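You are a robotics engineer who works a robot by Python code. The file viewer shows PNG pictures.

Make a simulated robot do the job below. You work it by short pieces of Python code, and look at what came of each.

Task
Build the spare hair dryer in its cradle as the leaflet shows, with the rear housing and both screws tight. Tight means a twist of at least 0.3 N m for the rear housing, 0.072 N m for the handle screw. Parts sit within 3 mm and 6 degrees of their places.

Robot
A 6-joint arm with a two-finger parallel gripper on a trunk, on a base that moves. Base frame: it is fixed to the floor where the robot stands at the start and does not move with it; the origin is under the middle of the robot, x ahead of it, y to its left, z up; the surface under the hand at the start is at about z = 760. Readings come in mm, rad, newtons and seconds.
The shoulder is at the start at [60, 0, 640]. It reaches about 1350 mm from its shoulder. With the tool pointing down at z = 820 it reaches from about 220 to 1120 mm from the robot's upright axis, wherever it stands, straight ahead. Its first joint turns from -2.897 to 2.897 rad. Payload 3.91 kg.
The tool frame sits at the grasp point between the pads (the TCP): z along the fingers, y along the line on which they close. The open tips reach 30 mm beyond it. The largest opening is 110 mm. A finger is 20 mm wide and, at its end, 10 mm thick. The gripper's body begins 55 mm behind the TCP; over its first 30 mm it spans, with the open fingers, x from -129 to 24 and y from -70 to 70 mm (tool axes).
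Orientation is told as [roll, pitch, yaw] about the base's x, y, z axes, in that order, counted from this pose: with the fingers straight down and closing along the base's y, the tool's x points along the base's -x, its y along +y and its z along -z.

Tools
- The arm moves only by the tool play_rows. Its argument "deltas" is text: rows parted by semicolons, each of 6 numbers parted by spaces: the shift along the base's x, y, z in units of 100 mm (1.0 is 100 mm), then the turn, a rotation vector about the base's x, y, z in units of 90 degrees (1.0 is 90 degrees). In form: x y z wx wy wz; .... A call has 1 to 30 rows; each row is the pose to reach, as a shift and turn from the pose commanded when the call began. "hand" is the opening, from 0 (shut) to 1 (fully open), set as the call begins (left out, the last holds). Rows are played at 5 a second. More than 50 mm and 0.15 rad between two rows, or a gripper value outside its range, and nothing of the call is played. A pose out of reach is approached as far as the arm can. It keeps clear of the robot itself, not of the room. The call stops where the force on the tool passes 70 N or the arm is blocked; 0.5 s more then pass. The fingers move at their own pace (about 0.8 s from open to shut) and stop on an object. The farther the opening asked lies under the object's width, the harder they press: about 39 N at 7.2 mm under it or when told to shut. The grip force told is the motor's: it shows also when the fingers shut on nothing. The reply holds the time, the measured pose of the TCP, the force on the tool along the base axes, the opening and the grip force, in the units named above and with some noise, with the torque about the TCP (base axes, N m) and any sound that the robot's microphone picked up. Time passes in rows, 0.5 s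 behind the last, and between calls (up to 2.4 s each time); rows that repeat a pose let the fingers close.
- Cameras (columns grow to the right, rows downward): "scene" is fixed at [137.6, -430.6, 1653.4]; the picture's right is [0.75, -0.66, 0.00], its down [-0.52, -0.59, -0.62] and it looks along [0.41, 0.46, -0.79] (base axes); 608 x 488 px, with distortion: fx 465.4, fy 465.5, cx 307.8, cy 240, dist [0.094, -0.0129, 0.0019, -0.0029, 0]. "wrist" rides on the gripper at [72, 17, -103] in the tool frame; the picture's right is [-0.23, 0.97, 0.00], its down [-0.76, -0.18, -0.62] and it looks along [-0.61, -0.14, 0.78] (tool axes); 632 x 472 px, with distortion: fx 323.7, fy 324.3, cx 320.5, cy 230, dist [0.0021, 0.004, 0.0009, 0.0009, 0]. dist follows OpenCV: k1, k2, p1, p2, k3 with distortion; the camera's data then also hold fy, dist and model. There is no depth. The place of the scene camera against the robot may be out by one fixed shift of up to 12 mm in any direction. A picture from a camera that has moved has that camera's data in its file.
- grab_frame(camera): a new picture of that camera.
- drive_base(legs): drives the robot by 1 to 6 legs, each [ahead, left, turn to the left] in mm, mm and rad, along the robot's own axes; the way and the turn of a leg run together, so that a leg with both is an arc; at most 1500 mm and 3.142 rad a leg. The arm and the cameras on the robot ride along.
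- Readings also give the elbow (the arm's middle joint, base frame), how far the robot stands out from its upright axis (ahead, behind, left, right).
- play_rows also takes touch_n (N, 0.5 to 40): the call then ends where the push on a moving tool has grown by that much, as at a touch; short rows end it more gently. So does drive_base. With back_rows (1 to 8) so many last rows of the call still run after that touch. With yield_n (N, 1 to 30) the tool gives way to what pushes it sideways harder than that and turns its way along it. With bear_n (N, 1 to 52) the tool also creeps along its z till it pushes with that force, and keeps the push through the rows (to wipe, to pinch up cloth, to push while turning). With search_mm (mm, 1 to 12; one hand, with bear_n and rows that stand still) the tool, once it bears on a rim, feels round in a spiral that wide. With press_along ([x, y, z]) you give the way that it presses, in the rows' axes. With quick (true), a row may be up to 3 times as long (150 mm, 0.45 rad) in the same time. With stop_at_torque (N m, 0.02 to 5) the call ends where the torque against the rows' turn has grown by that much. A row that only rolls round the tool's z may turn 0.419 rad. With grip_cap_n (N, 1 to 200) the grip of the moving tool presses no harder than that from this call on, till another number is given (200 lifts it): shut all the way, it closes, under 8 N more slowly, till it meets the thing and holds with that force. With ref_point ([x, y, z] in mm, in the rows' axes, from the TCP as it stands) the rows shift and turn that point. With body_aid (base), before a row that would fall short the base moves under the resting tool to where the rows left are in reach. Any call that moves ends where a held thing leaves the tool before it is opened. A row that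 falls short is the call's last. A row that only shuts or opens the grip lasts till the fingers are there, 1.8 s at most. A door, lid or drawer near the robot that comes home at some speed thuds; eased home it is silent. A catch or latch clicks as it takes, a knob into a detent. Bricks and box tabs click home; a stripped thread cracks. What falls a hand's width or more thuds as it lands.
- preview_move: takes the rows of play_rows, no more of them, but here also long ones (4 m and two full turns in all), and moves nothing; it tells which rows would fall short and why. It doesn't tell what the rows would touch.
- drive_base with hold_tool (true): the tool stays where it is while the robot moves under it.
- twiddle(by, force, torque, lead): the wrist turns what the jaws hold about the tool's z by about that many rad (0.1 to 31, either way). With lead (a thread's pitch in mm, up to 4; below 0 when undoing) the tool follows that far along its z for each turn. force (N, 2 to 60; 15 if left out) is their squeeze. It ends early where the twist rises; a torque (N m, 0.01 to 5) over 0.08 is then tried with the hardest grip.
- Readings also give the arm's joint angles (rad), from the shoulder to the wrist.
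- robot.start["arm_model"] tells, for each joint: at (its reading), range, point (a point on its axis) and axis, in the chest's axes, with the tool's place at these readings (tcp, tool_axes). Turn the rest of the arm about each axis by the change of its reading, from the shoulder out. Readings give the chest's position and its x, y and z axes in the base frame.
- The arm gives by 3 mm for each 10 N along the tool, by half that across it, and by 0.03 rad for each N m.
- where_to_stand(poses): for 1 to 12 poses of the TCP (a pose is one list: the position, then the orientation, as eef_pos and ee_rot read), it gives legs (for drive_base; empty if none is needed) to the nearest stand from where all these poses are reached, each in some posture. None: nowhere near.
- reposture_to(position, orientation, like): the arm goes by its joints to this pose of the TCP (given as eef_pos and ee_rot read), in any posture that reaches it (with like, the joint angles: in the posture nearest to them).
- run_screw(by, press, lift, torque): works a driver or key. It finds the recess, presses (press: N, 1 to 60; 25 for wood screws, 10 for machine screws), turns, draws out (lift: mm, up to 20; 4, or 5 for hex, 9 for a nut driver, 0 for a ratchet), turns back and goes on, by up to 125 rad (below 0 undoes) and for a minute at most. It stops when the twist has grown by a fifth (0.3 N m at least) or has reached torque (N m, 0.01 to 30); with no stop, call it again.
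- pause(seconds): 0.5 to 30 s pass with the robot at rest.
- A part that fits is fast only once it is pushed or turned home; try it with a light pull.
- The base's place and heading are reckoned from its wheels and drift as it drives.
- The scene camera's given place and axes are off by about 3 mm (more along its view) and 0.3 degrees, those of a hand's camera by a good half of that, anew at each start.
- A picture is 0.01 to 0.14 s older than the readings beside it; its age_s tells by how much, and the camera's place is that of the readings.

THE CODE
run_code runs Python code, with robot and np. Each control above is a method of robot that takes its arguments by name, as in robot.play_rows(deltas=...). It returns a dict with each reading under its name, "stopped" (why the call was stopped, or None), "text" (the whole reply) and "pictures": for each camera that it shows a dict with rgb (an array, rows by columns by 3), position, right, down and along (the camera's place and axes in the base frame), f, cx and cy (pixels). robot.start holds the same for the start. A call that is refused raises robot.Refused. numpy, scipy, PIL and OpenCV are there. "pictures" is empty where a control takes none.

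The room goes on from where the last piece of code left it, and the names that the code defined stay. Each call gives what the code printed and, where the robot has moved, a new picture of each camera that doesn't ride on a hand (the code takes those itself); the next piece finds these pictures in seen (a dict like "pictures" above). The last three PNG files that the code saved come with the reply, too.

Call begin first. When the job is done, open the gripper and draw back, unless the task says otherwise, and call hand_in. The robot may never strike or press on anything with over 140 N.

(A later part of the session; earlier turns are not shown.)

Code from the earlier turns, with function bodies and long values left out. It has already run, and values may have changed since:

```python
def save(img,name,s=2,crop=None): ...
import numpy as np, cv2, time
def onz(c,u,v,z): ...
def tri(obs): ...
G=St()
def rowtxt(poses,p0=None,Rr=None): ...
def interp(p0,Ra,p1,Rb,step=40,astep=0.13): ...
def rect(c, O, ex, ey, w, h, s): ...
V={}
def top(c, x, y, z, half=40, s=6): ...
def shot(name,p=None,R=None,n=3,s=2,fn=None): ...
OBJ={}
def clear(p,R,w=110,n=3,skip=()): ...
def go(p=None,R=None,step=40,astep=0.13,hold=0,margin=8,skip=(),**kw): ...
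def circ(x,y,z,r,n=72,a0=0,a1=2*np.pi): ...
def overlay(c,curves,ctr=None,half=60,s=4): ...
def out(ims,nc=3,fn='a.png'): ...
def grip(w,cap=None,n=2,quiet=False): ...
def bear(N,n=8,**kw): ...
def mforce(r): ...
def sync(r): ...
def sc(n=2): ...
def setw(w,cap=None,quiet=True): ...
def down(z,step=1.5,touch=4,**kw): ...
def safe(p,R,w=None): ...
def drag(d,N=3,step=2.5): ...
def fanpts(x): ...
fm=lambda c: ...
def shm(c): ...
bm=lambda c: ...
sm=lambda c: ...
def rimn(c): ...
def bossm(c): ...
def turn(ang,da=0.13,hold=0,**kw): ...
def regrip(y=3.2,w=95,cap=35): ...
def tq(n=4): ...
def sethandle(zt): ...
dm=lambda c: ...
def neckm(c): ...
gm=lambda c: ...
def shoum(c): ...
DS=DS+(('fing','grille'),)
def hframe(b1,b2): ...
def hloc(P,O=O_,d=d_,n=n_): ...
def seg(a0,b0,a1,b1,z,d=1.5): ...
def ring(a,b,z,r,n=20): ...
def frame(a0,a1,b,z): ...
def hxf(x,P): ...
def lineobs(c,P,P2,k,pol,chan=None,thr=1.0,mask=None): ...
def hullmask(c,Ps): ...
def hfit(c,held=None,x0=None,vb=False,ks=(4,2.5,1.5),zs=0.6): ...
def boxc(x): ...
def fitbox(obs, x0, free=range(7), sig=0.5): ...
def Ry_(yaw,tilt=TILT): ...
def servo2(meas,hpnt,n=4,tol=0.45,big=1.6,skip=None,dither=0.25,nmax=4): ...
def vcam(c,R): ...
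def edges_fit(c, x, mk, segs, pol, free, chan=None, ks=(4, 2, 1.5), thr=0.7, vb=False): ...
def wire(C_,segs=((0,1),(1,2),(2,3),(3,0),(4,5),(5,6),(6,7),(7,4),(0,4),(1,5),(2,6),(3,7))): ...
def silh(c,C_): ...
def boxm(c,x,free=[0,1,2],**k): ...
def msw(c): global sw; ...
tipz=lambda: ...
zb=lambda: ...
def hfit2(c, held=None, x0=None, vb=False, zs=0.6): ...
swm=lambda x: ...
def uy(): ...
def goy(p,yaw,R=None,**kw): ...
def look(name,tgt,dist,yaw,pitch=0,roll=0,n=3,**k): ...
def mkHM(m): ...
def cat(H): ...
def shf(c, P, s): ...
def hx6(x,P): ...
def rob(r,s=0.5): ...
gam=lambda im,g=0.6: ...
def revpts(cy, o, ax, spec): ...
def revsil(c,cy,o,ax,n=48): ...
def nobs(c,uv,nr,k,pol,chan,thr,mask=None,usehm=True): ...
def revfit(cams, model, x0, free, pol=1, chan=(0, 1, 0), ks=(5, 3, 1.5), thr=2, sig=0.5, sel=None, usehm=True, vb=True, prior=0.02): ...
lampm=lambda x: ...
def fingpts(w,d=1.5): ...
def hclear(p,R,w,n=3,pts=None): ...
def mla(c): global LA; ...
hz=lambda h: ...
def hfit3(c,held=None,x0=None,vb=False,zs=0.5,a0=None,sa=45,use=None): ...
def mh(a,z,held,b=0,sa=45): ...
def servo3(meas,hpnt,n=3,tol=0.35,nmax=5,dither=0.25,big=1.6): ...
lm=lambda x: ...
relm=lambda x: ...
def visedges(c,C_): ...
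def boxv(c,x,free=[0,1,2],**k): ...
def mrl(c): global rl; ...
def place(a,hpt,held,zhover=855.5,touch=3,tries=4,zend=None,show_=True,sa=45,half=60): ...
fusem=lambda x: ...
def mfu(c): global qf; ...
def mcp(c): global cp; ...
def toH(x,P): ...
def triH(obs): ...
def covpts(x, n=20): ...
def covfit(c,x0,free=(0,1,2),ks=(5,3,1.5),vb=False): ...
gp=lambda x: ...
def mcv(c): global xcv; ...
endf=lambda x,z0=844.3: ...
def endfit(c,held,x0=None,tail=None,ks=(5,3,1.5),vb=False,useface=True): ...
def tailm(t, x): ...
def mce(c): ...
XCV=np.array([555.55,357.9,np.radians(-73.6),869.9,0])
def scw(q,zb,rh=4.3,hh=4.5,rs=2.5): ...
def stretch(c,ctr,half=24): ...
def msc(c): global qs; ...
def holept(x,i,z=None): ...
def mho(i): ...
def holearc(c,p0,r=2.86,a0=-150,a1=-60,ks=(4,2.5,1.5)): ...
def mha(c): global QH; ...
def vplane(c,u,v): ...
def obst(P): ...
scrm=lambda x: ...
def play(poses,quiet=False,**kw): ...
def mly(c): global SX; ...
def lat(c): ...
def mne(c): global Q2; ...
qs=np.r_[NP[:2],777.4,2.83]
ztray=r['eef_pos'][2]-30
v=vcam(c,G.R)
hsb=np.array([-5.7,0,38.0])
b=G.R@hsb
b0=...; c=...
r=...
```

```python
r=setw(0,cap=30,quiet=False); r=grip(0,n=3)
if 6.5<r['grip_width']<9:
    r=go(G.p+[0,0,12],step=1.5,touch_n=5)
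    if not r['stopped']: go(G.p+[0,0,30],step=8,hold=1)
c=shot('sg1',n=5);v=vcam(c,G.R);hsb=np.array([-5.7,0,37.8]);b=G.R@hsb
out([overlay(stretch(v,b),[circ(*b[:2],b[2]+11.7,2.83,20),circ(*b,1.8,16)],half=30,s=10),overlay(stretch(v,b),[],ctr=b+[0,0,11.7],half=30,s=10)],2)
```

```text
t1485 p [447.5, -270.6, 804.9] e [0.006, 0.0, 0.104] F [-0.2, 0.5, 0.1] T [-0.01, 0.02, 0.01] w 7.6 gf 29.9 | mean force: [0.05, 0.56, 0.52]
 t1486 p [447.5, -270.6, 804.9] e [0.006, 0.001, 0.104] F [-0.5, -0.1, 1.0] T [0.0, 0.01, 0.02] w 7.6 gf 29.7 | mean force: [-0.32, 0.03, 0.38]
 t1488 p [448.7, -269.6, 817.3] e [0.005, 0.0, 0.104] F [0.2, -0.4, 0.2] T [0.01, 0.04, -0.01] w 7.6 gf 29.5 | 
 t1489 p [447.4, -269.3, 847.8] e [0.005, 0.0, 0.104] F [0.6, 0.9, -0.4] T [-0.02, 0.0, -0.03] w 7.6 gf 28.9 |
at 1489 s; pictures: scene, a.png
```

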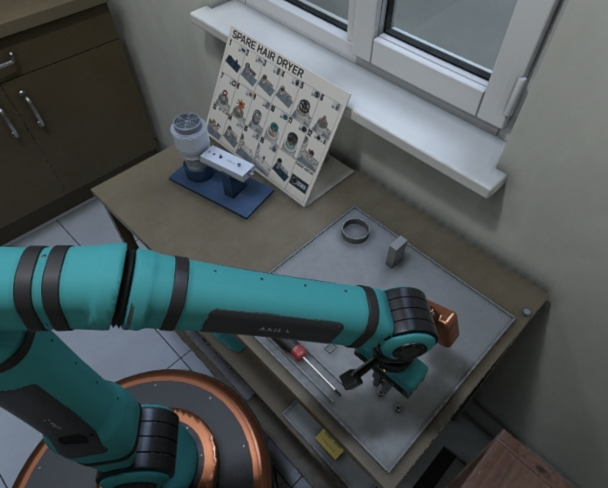

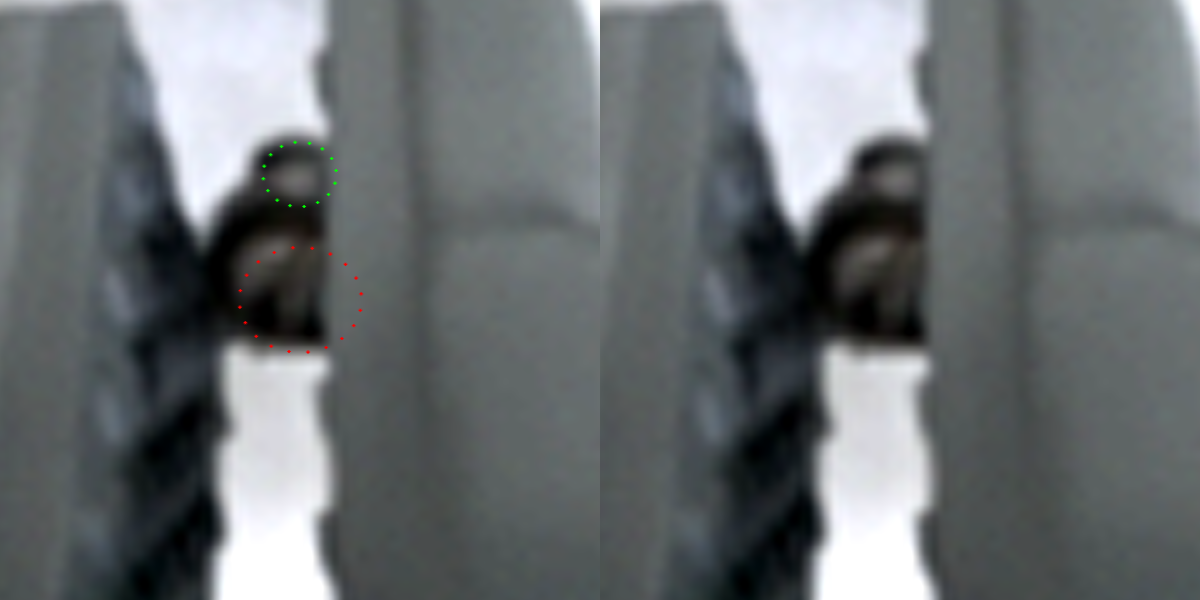

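```python
OBJ['n1']=(454,-270,7,775)
hsb=np.array([-5.6,0,38.2]);R8=Ry_(XCV[2]+np.pi+0.2,0);tgt=holept(XCV,0);hd=np.array([np.cos(XCV[2]),np.sin(XCV[2]),0])
OBJ['dryer']=(526.6,462.3,42.6,925);OBJ['grille']=(526.6,462.3,34,938)
for y in (0.3,0.2,0,-0.2,-0.35):
    R=Ry_(XCV[2]+np.pi+y,0);p=tgt+[0,0,-6]-R@hsb;print(y,clear(p,R,7.6,2,skip=[s for s in DS if 'hand' in s[1]]+['post']),clear(p,R,13,1,skip=[s for s in DS if 'hand' in s[1]]+['post']))
go([480,-200,980],quiet=True)
go([540,150,1020],Ry_(1.2,0),quiet=True)
goy(tgt+hd*20-R8@hsb+[0,0,110],XCV[2]+np.pi+0.2,R8,quiet=True)
go(tgt+hd*5-R8@hsb+[0,0,100],quiet=True)
r=go(tgt+hd*5-R8@hsb+[0,0,22],step=10,hold=2,quiet=True,skip=[s for s in DS if 'hand' in s[1]],margin=7,touch_n=4)
c=shot('sh0',n=3);x=covfit(c,XCV,free=(0,1,2),vb=True);m=holept(x,0);QH=holearc(c,m,a0=-180,a1=180);print(m,QH,len(c['ha']),QH-(c['P']+c['R']@hsb))
out([overlay(c,[c['cp_'],c['ha']],ctr=tgt,half=80,s=5)],1)
```

```text
0.3 [(1.3, 'fing', 'dryer'), (7.9, 'orange', 'grille')] [(1.3, 'fing', 'dryer')]
0.2 [(2.8, 'fing', 'dryer'), (7.9, 'orange', 'grille')] [(2.8, 'fing', 'dryer')]
0 [(4.2, 'fing', 'dryer'), (7.9, 'orange', 'grille')] [(4.4, 'fing', 'dryer')]
-0.2 [(3.4, 'fing', 'dryer'), (7.9, 'orange', 'grille')] [(3.5, 'fing', 'dryer')]
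-0.35 [(1.6, 'fing', 'dryer'), (9.2, 'orange', 'grille')] [(1.6, 'fing', 'dryer')]
cover [554.93 356.78  -1.3  869.9    0.  ] yaw -74.32 n 99 mad 0.03
[539.75 410.87 869.9 ] [539.87 410.81 869.9 ] 86 [  0.3    4.19 -19.86]
at 1500 s; pictures: scene, a.png
```

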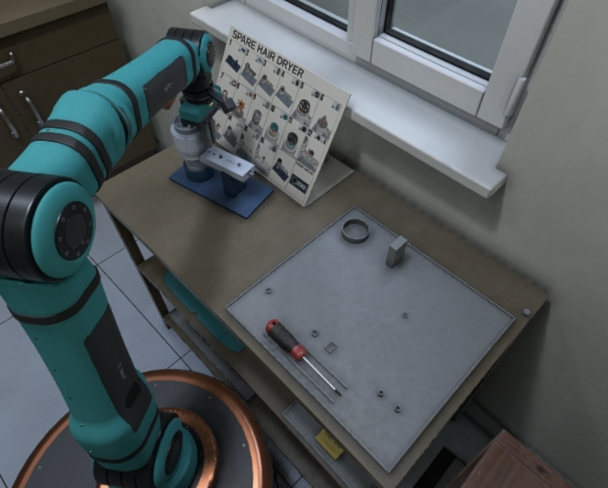

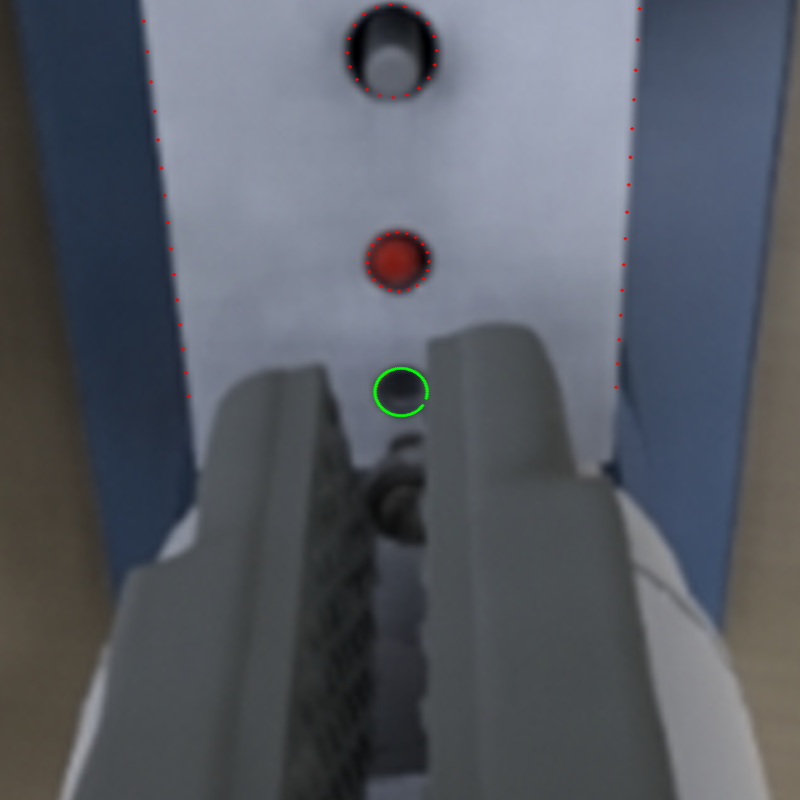

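```python
XCV[:3]=x[:3]
d=QH-(c['P']+c['R']@hsb)
go(G.p+d+[0,0,4]+hd*1.0,Ry_(XCV[2]+np.pi+0.15,0),step=3,hold=1,quiet=True,margin=None,touch_n=3)
def mh0(c):
    x=covfit(c,XCV,free=(0,1),ks=(4,2.5,1.5));c['cx_']=x;return holept(x,0)
c,d=servo3(mh0,hsb,n=3,tol=0.22,nmax=5)
q=holearc(c,holept(c['cx_'],0),a0=-170,a1=-75);print('arc vs fit',q-holept(c['cx_'],0))
im0=overlay(stretch(c,q),[circ(*holept(c['cx_'],0),2.86,30),circ(*(c['P']+c['R']@hsb),1.8,20)],ctr=q,half=20,s=14)
r=down(G.p[2]-(hz(hsb)-863.0),step=1.0,touch=3,margin=None)
c=shot('sh1',n=4);d=mh0(c)-(c['P']+c['R']@hsb);print('foot z',r['eef_pos'][2]-38.2,d)
out([im0,overlay(stretch(c,q),[],ctr=q,half=20,s=14)],2)
```

```text
servo [-1.3   1.87 -4.01] [-0.11  0.65 -4.44] [-0.    0.67 -4.5 ] [ 0.56 -0.04 -4.85] [ 0.94  0.64 -5.45] [ 0.95  0.57 -5.45] [ 0.02 -0.23 -5.4 ]
arc vs fit [-1.15 -0.81  0.  ]
 t1509 p [542.0, 404.9, 903.1] e [0.001, 0.001, 1.997] F [-1.1, -1.1, 1.7] T [0.02, 0.04, 0.0] w 7.7 gf 29.6 | stopped in row 13: TOUCH
foot z 864.9 [ 0.19 -0.19  5.28]
at 1509 s; pictures: scene, a.png
```

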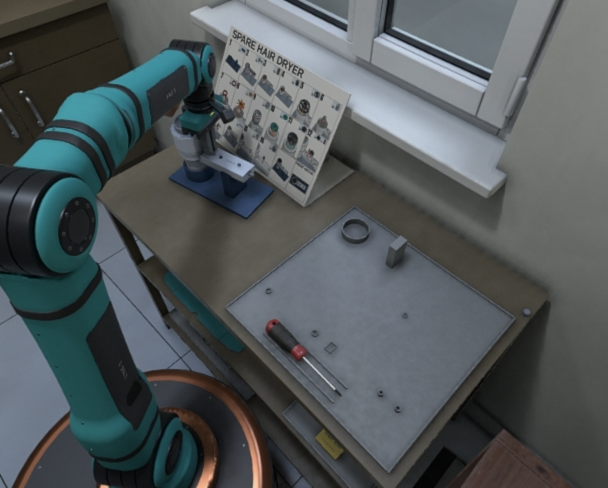

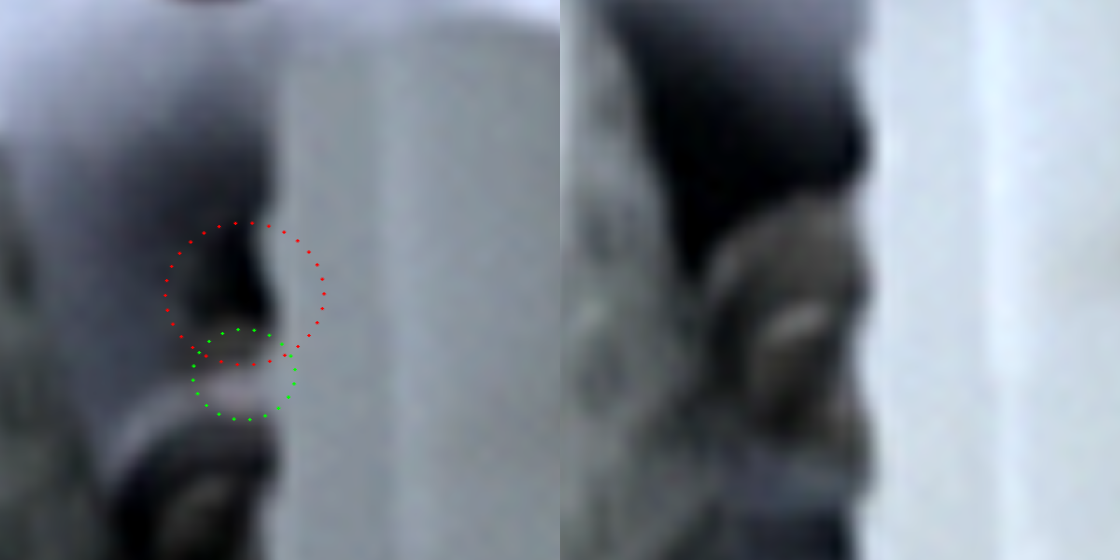

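```python
r=bear(3,n=6)
r=turn(0.33,da=0.06,hold=1,bear_n=3,stop_at_torque=0.15,ref_point=list(map(float,G.R@[-5.6,0,0])))
sync(r);print('foot z',r['eef_pos'][2]-38.2)
setw(15,cap=200,quiet=False)
go(G.p+[0,0,9],step=2,quiet=True,margin=None,touch_n=4)
go(G.p+hd*8+[0,0,8],step=3,quiet=True,margin=None,touch_n=4)
go(G.p+hd*20+[0,0,80],step=12,quiet=True,margin=None)
setw(60)
ims=[]
for nm,a,yaw,pit,dist in (('si0',100,0.3,-0.65,205),('si1',80,1.3,-0.2,215)):
    ctr=np.r_[XCV[:2],870]+hd*(a-109.5)
    c=look(nm,ctr,dist,yaw,pit,n=4);xx=covfit(c,XCV,free=(0,1,2),vb=True);c['cx_']=xx
    for i in (0,3): ims.append(overlay(c,[circ(*holept(xx,i,876.3),3.6,20)],ctr=holept(xx,i,873),half=25,s=9))
out(ims,4)
```

```text
t1510 p [542.1, 404.9, 903.1] e [0.001, 0.001, 1.997] F [-1.3, -0.8, 2.9] T [0.01, 0.06, 0.0] w 7.7 gf 29.3 | mean force: [-0.84, -0.49, 2.51]
 t1512 p [542.0, 406.1, 903.0] e [0.001, 0.001, 1.665] F [-1.4, -0.2, 1.8] T [0.01, 0.0, 0.01] w 7.7 gf 29.4 | 
foot z 864.8
 t1513 p [542.3, 406.1, 902.5] e [0.003, 0.001, 1.665] F [-0.1, 0.1, 1.4] T [-0.02, -0.01, -0.03] w 14.7 gf 0.2 | mean force: [-0.19, -0.08, 0.45]
cover [554.13 357.14  -1.3  869.9    0.  ] yaw -74.28 n 166 mad 0.23
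cover [554.86 356.56  -1.3  869.9    0.  ] yaw -74.28 n 167 mad 0.20
at 1523 s; pictures: scene, a.png
```

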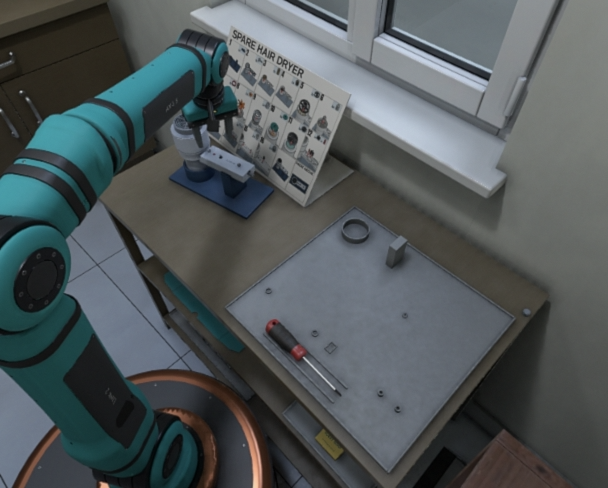

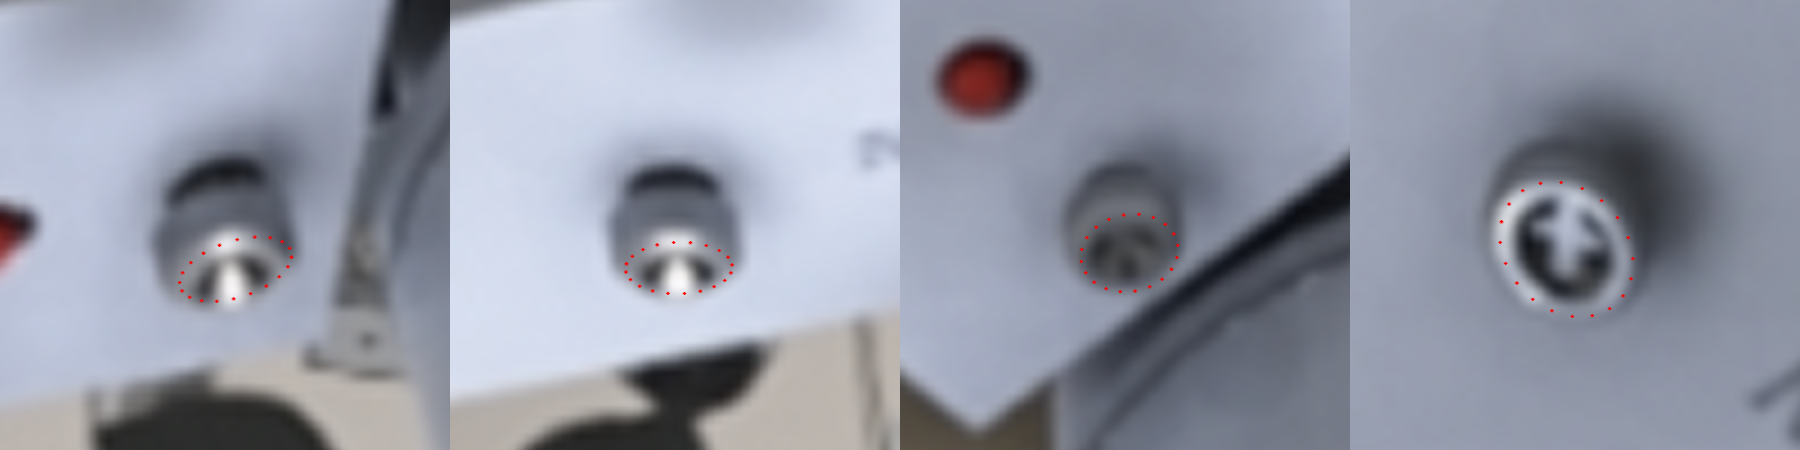

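```python
go(G.p+[0,0,70],quiet=True)
goy([440,60,990],0.8,quiet=True,hand=100/110)
ims=[]
for nm,tg_,yaw,pit,dist in (('Sd0',[388,-120,780],0.07,0.2,235),('Sd1',[388,-75,780],0.07,-0.45,205),('Sd2',[385,-40,780],-1.5,-0.6,200),('Sd3',[391,-190,772],0.07,-0.2,195)):
    try: c=look(nm,np.array(tg_,float),dist,yaw,pit,n=4)
    except RuntimeError as e: print(nm,e);continue
    ims.append(gam(cv2.resize(c['rgb'][:300],None,fx=1.5,fy=1.5,interpolation=cv2.INTER_CUBIC),0.7))
out(ims,2)
```

```text
at 1538 s; pictures: scene, a.png
```

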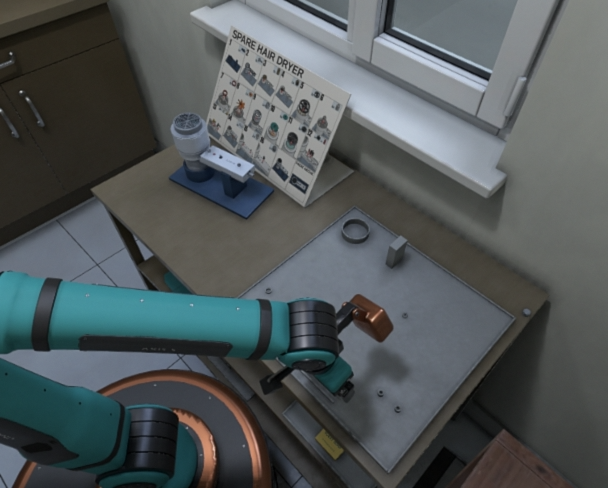

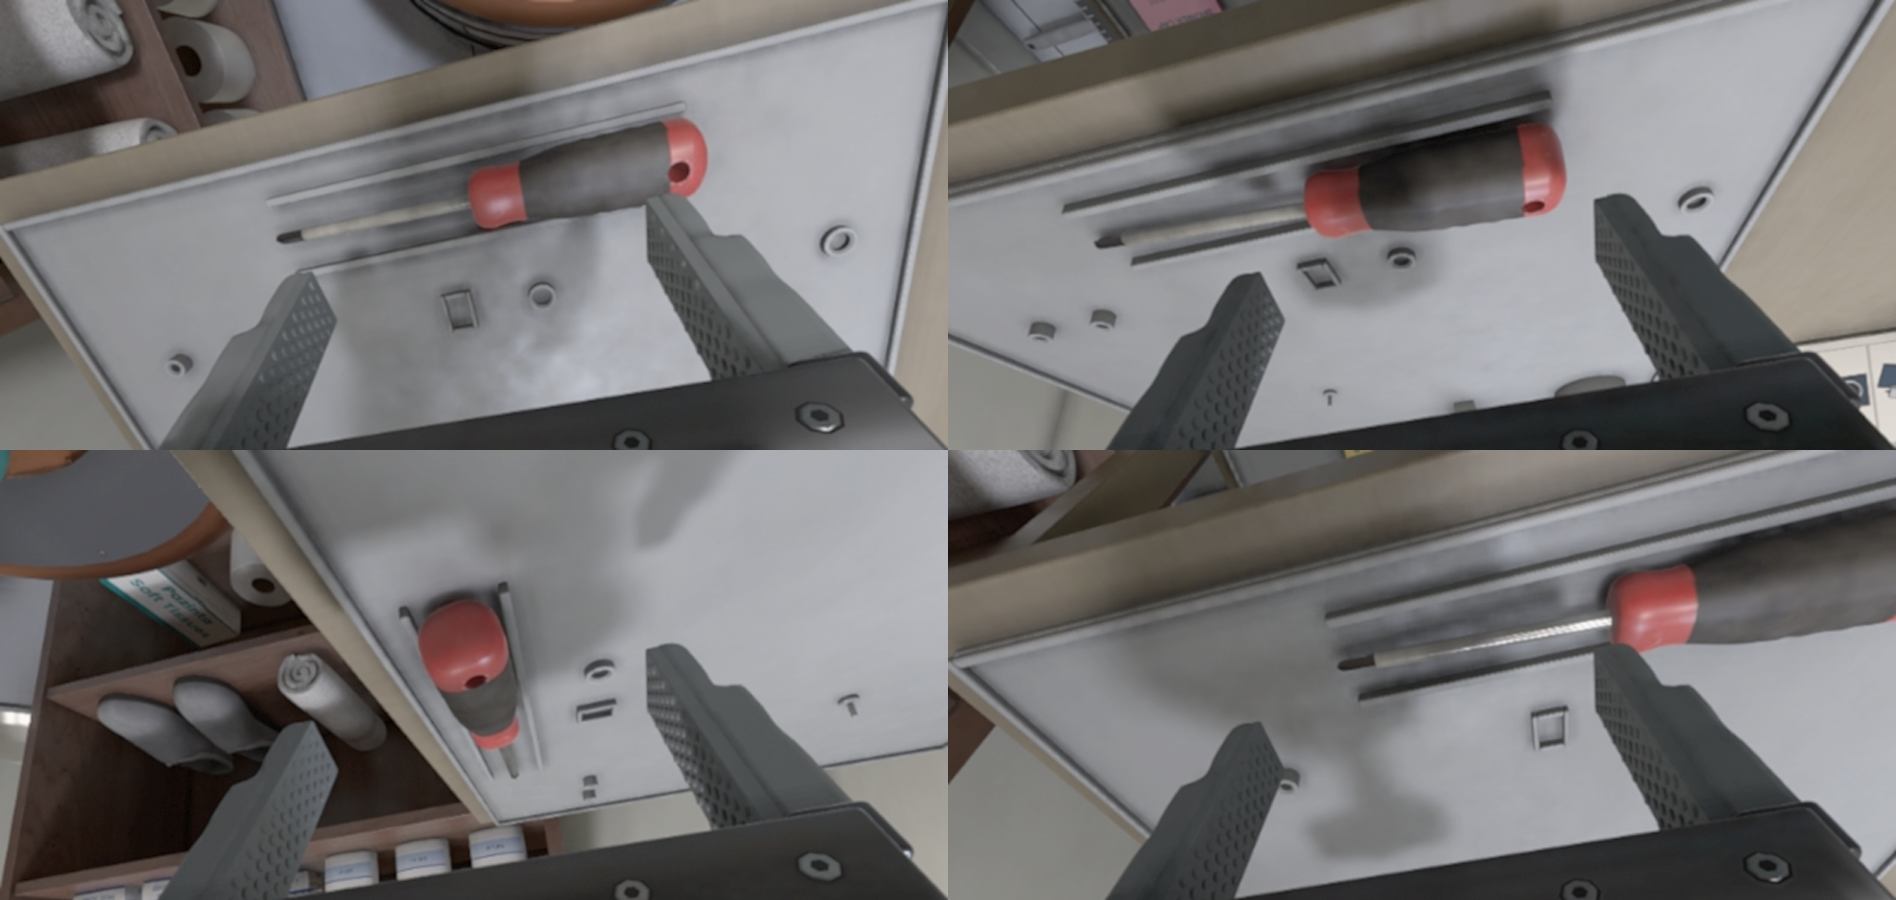

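```python
k=1.5
tipP,r_=tri([(V['Sd0'],277/k,240/k),(V['Sd1'],(1094-948)/k,244/k),(V['Sd3'],(1338-948)/k,(667-450)/k),(V['Sd2'],516/k,(778-450)/k)]);print('tip',tipP,r_)
colP,r_=tri([(V['Sd0'],470/k,206/k),(V['Sd1'],(1306-948)/k,213/k),(V['Sd3'],(1612-948)/k,(626-450)/k)]);print('shaft at collar',colP,r_)
hole,r_=tri([(V['Sd0'],681/k,172/k),(V['Sd1'],(1535-948)/k,206/k),(V['Sd2'],477/k,(682-450)/k)]);print('hang hole top',hole,r_)
ims=[gam(rect(V[n],[428,-245,z],[0,1,0],[-1,0,0],250,80,6),0.7) for n,z in (('Sd0',780),)]
ims.append(gam(rect(V['Sd1'],[387,-245,820],[0,1,0],[0,0,-1],250,80,6),0.7))
out(ims,1)
save(gam(overlay(V['Sd2'],[],ctr=[383,-25,781],half=50,s=7),0.7),'b.png',1)
```

```text
tip [ 392.39 -223.62  772.61] [array([-1.5, -0. ]), array([ 0.8, -0.3]), array([0.8, 1.5]), array([-0.7, -0.4])]
shaft at collar [ 387.53 -123.13  780.7 ] [array([-0.6, -1.6]), array([2.1, 0.6]), array([-1.8,  1. ])]
hang hole top [384.41 -34.17 798.42] [array([ 0.4, -0.1]), array([-0.5,  0.4]), array([-0.3, -0.3])]
at 1538 s; pictures: a.png, b.png
```

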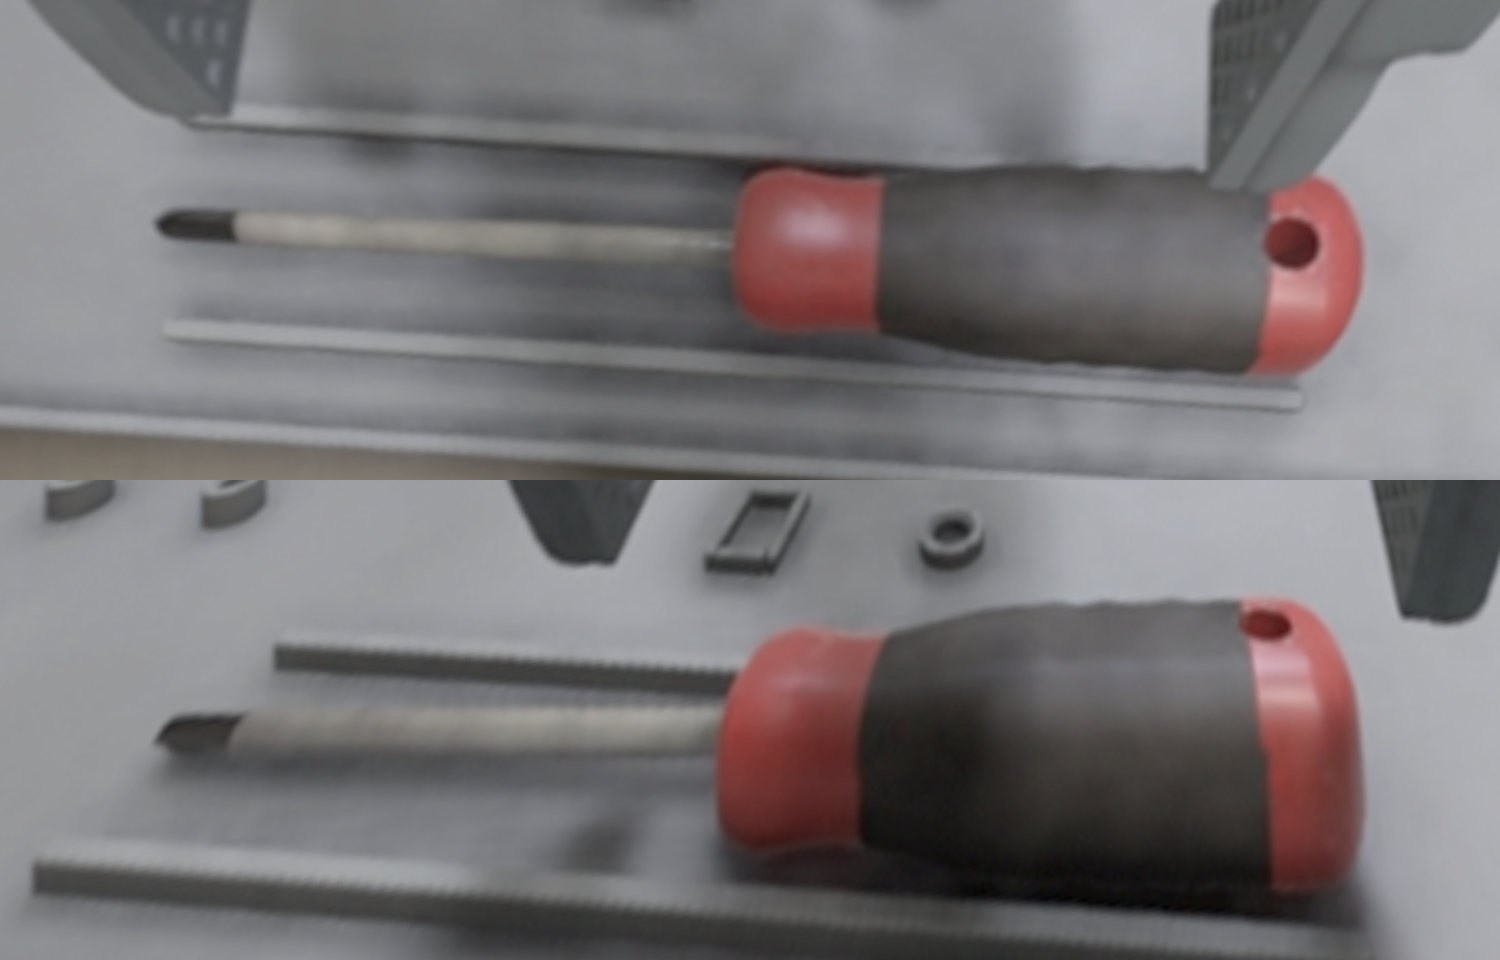

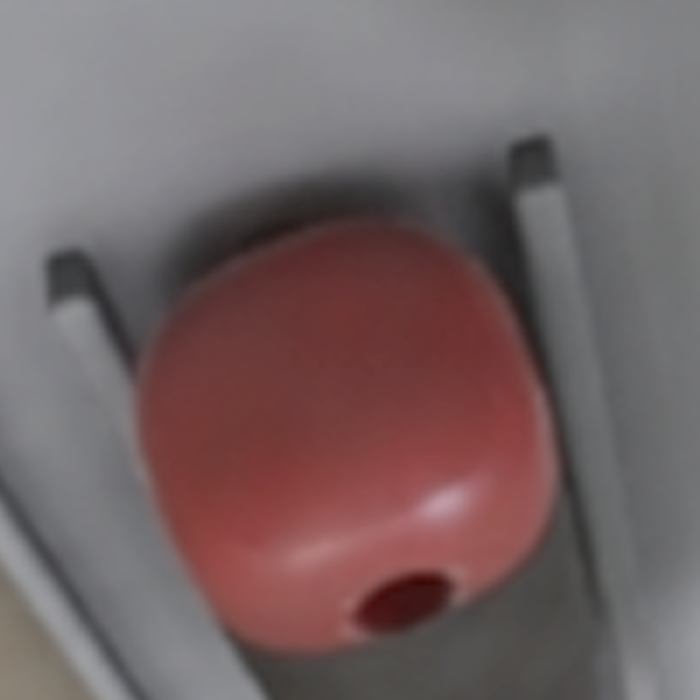

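```python
go(G.p+[0,0,60],quiet=True)
go([400,100,950],Ry_(0,0),quiet=True)
def prev(poses):
    r=robot.preview_move(deltas=rowtxt(poses));return r['text']
xe=lambda y:320-0.066*(y+44)
for y in (150,250,350,450):
    for yaw in (0.07,-0.2,-0.4):
        p=np.array([xe(y)+5,y,777.]);R=Ry_(yaw,np.pi/2-0.05);pa=p-R@[0,0,70]
        poses=interp(G.p,G.R,pa+[0,0,120],R,60,0.2)+interp(pa+[0,0,120],R,pa,R,60,0.2)+interp(pa,R,p,R,40,0.2)
        print(y,yaw,prev(poses).replace('\n',' | ')[:330])
```

```text
150 0.07 would fall short: row 6, 7, 8, 9, 10, 11, 12 (row 6: joint 3 at its end (1 is at the shoulder); short by 19.0 mm and 0.157 rad; no clear posture reaches the last pose from here; it does with the base -212.0 mm ahead and -212.0 to the left; with body_aid the robot looks for a place from which the rows are in reach)
150 -0.2 would fall short: row 6, 7, 8, 9, 10, 11, 12 (row 6: joint 3 at its end (1 is at the shoulder); short by 9.0 mm and 0.087 rad; no clear posture reaches the last pose from here; it does with the base 0.0 mm ahead and -200.0 to the left; with body_aid the robot looks for a place from which the rows are in reach)
150 -0.4 would fall short: row 7, 8, 9, 10, 11, 12 (row 7: joint 3 at its end (1 is at the shoulder); short by 17.0 mm and 0.157 rad; no clear posture reaches the last pose from here; it does with the base -141.0 mm ahead and -141.0 to the left; with body_aid the robot looks for a place from which the rows are in reach)
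250 0.07 would fall short: row 6, 7, 8, 9, 10, 11, 12 (row 6: joint 3 at its end (1 is at the shoulder); short by 5.0 mm and 0.035 rad; no clear posture reaches the last pose from here; it does with the base -141.0 mm ahead and -141.0 to the left; with body_aid the robot looks for a place from which the rows are in reach)
250 -0.2 would fall short: row 8, 9, 10, 11, 12 (row 8: joint 3 at its end (1 is at the shoulder); short by 15.0 mm and 0.105 rad; no clear posture reaches the last pose from here; it does with the base 0.0 mm ahead and -100.0 to the left; it does with the tool turned by [-0.017, 0.0, -0.524] rad about the base axes; with body_aid the ro
250 -0.4 would fall short: row 10, 11, 12 (row 10: joint 3 at its end (1 is at the shoulder); short by 58.0 mm and 0.0 rad; no clear posture reaches the last pose from here; it does with the base -71.0 mm ahead and -71.0 to the left; it does with the tool turned by [-0.017, 0.017, -0.524] rad about the base axes; with body_aid the robot 
350 0.07 would fall short: row 9, 10, 11, 12 (row 9: joint 3 at its end (1 is at the shoulder); short by 35.0 mm and 0.0 rad; no clear posture reaches the last pose from here; it does with the base -71.0 mm ahead and -71.0 to the left; it does with the tool turned by [-0.017, 0.0, -0.262] rad about the base axes; with body_aid the robot 
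350 -0.2 every row is in reach
350 -0.4 every row is in reach
450 0.07 every row is in reach
450 -0.2 every row is in reach
450 -0.4 every row is in reach
at 1541 s; pictures: scene
```

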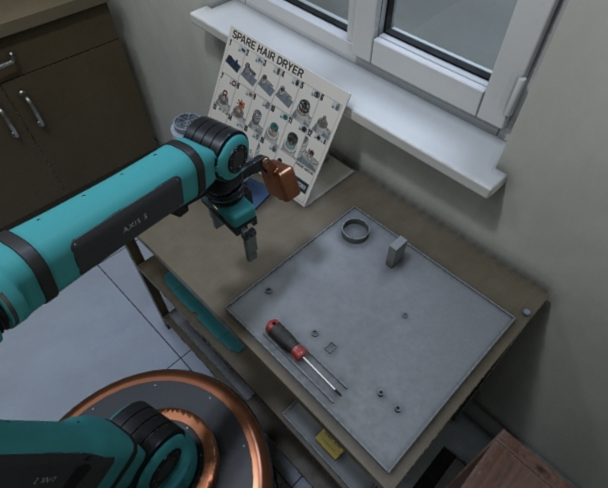

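```python
S_=sc()
print('plate',[onz(S_,u,v,767) for u,v in ((169,177),(247,217),(273,189))])
print('table left corner',onz(S_,92,187,760),onz(S_,150,160,760))
print('cabinet foot',[onz(S_,u,v,0) for u,v in ((0,250),(90,195),(155,160))])
c=look('Te0',np.array([340,380,760.]),260,0.07,0.15,n=3)
im=gam(top(c,370,370,760.3,140,3)).copy()
def tp_(P): return (int((370+140-P[1])*3),int((370+140-P[0])*3))
for y in range(240,510,20): cv2.circle(im,tp_([xe(y),y]),2,(255,0,0),-1)
for t in range(-22,182,10): cv2.circle(im,tp_(np.array([xe(390)+5,390])+t*np.array([np.cos(-0.35),np.sin(-0.35)])),3,(0,255,0),-1)
save(im,'a.png',1)
c=shot('Te1',[330,420,950],Ry_(2.4,0.75));save(gam(c['rgb'][:320]),'b.png',2)
```

```text
plate [array([454.29, 503.84, 767.  ]), array([525.81, 254.57, 767.  ]), array([635.45, 288.41, 767.  ])]
table left corner [288.41 606.15 760.  ] [452.63 602.74 760.  ]
cabinet foot [array([ -35.62, 1379.36,    0.  ]), array([ 386.49, 1444.55,    0.  ]), array([ 741.23, 1465.83,    0.  ])]
at 1548 s; pictures: scene, a.png, b.png
```

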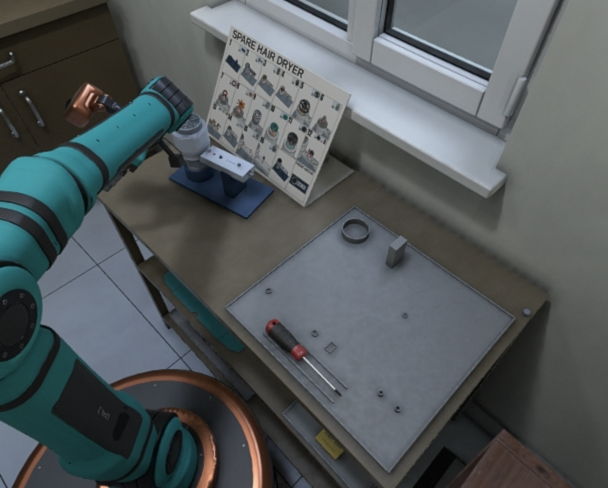

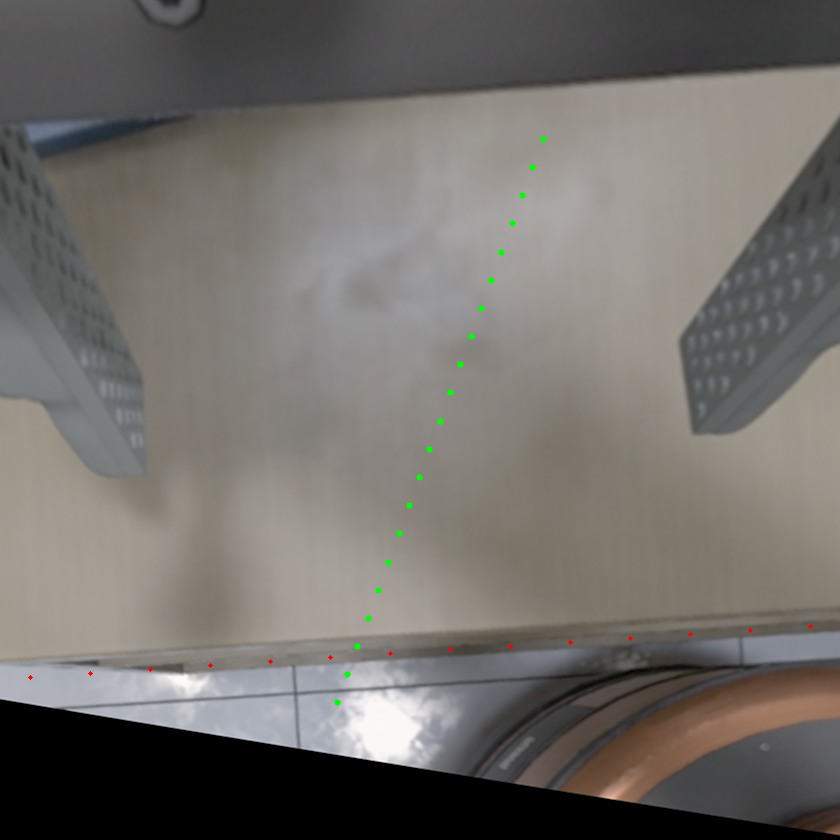

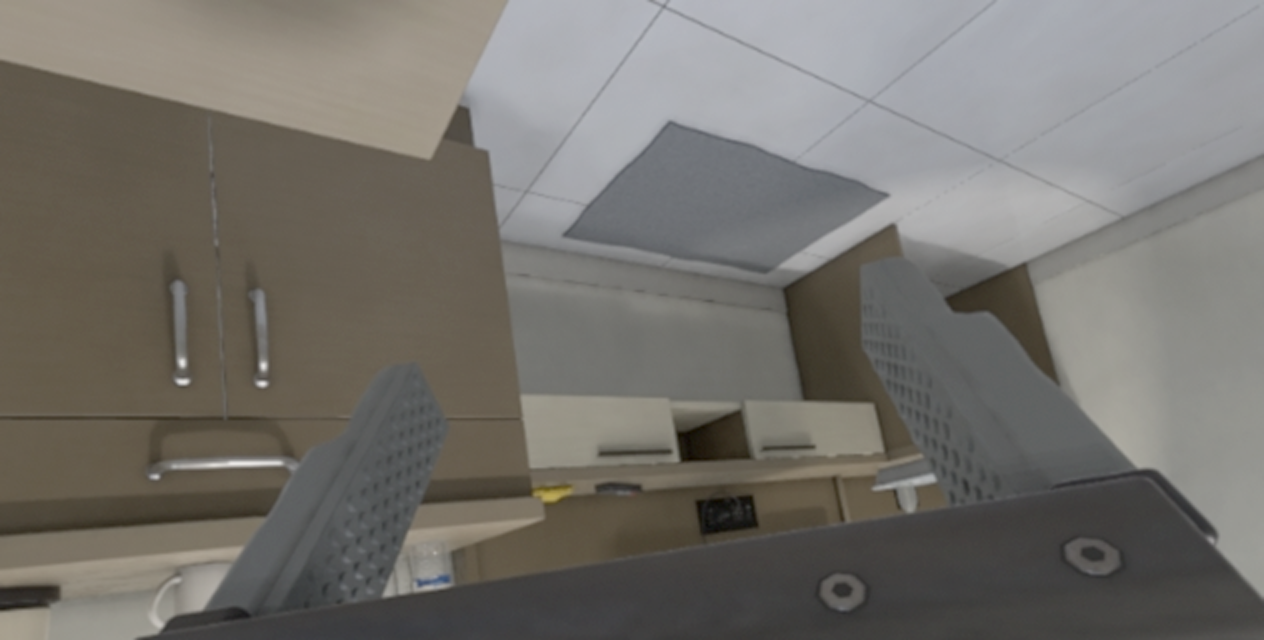

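```python
xe=lambda y:325.5-0.066*(y+44)
DY=-1.5286;du=np.array([np.cos(DY),np.sin(DY),0]);DR0=np.array([383.9,-22.2,0]);gD=DR0+du*45
for k in ('sd1','sd2'): OBJ.pop(k,None)
go([350,350,1000],Ry_(1.2,0.2),quiet=True)
go([390,50,960],Ry_(-0.2,0),quiet=True)
RD=Ry_(DY,0)
go(np.r_[gD[:2],880],RD,quiet=True,hand=52/110)
go(np.r_[gD[:2],838],hold=2,quiet=True)
# driver model: distance from the rear end; x: rear x,y,z, yaw, slope
drvm=lambda x:([(11,55,16.0),(90,96,13.3),(104,190,3.0)],np.array(x[:3]),np.array([np.cos(x[3])*np.cos(x[4]),np.sin(x[3])*np.cos(x[4]),-np.sin(x[4])]))
DX=np.r_[DR0[:2],783.5,DY,0.05]
c=shot('dr0',n=4);cy,o,ax=drvm(DX);sp,_=revsil(c,cy,o,ax)
print(c['R'].T@(np.r_[gD[:2],781]-c['P']))
out([gam(overlay(c,[revpts(cy,o,ax,sp)],ctr=np.r_[gD[:2],790],half=130,s=3.5),0.7)],1)
```

```text
[ 1.02  0.39 56.8 ]
at 1557 s; pictures: scene, a.png
```

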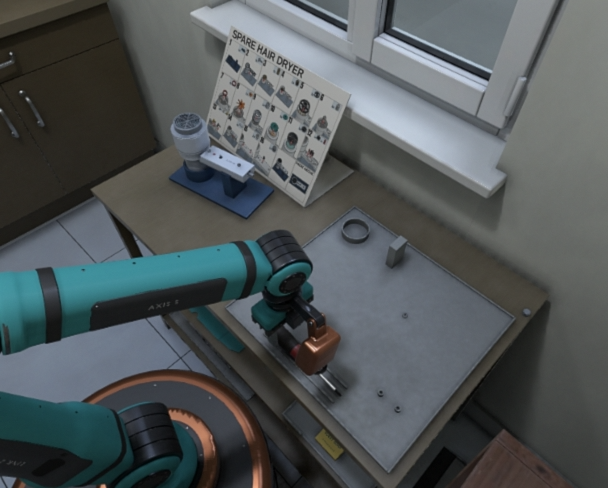

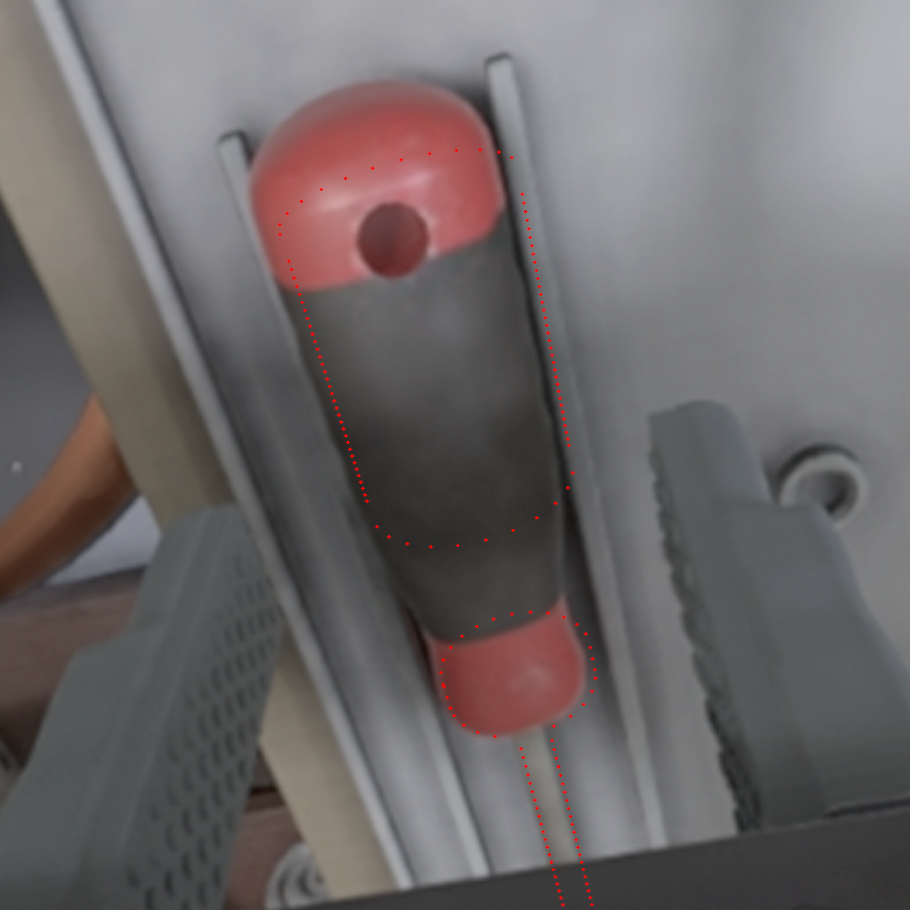

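```python
DR0=np.array([382.3,-22.2,0]);DY=-1.521;du=np.array([np.cos(DY),np.sin(DY),0]);gD=DR0+du*45;RD=Ry_(DY,0)
f0=mforce(robot.pause(seconds=2))
go(np.r_[gD[:2],830],RD,hold=1,quiet=True);G.pend=0
r=down(804.5,step=4,touch=4)
r=setw(0,cap=200,quiet=False); r=grip(0,n=2)
pD0=np.array(r['eef_pos']);
go(G.p+[0,0,10],step=2,hold=1)
go(G.p+[0,0,50],step=10,hold=1)
r=robot.pause(seconds=3);G.last=r;print(mforce(r)-f0,r['torque'])
c=shot('dr1',n=3);save(gam(c['rgb'][:330],0.7),'a.png',2)
```

```text
t1561 p [383.3, -66.0, 805.3] e [0.0, -0.002, -1.518] F [-0.3, -1.0, -0.2] T [0.01, 0.0, -0.02] w 51.9 gf 0.1 | 
 t1562 p [383.5, -66.2, 805.3] e [-0.002, -0.002, -1.518] F [0.1, -1.3, 0.4] T [0.0, 0.03, 0.02] w 32.7 gf 38.6 | mean force: [-0.34, -0.3, 0.42]
 t1563 p [383.5, -66.1, 805.3] e [-0.002, -0.002, -1.518] F [-0.6, 0.2, 0.1] T [-0.02, 0.02, 0.01] w 32.7 gf 38.9 | mean force: [-0.29, -0.46, 0.03]
 t1564 p [384.0, -67.1, 813.5] e [-0.002, -0.002, -1.518] F [-0.4, -0.2, -1.1] T [0.03, -0.01, -0.04] w 32.7 gf 39.1 | 
 t1566 p [382.7, -65.8, 865.0] e [-0.002, -0.002, -1.518] F [0.5, -0.3, -0.3] T [0.04, 0.06, 0.01] w 32.7 gf 39.1 | 
[-0.07  0.21 -0.93] [0.02, 0.0, 0.01]
at 1569 s; pictures: scene, a.png
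```

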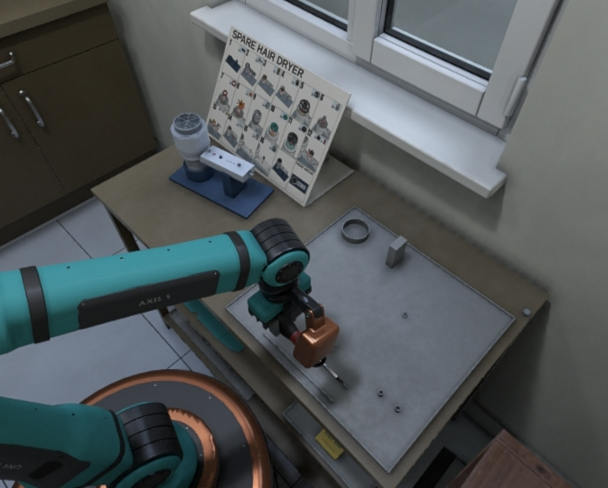

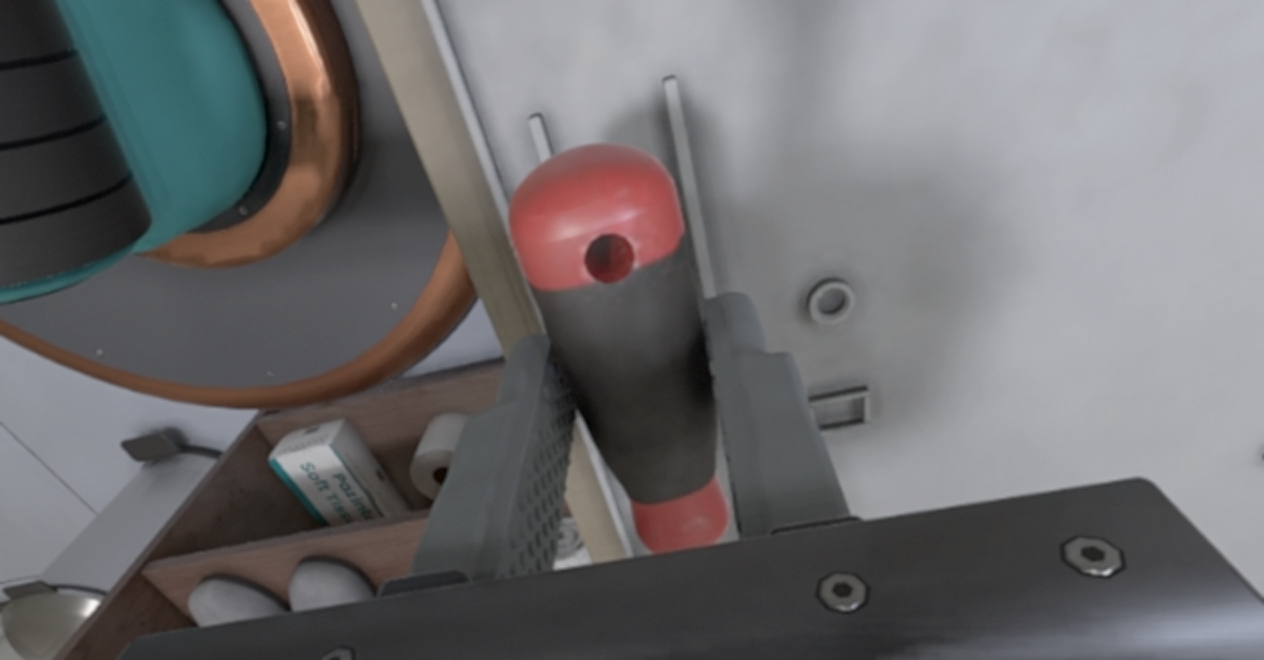

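```python
YE=-0.3;ue=np.array([np.cos(YE),np.sin(YE),0]);E_=np.array([xe(390),390,0]);RE=Ry_(YE,0)
go([383,-40,930],quiet=True)
go([350,200,930],Ry_(-0.7,0),quiet=True)
go(E_+ue*32+[0,0,900],RE,quiet=True)
go(E_+ue*32+[0,0,810],hold=1,quiet=True)
r=down(795,step=1.2,touch=2.5)
G.p[2]=r['eef_pos'][2]-0.3
r=go(G.p,hold=1)
setw(39,cap=7,quiet=False)
c1=shot('dr2',n=3);robot.pause(seconds=3);c2=shot('dr3',n=3)
ct=G.p+[0,0,-20]
out([gam(overlay(x_,[],ctr=ct,half=110,s=3),0.7) for x_ in (c1,c2)],2)
```

```text
t1577 p [328.9, 382.1, 799.4] e [0.001, 0.003, -0.308] F [-0.3, -0.2, -1.4] T [0.0, 0.06, 0.01] w 32.7 gf 39.6 | stopped in row 12: TOUCH
 t1578 p [329.0, 382.1, 799.2] e [0.001, 0.001, -0.308] F [-0.5, -0.5, 0.1] T [0.04, 0.0, 0.01] w 32.7 gf 38.9 | mean force: [-0.36, -0.4, -0.33]
 t1579 p [329.1, 382.1, 799.0] e [-0.002, 0.003, -0.299] F [0.0, -0.1, -0.1] T [-0.03, 0.02, 0.02] w 38.5 gf 0.0 | mean force: [-0.01, -0.15, 0.09]
at 1582 s; pictures: scene, a.png
```

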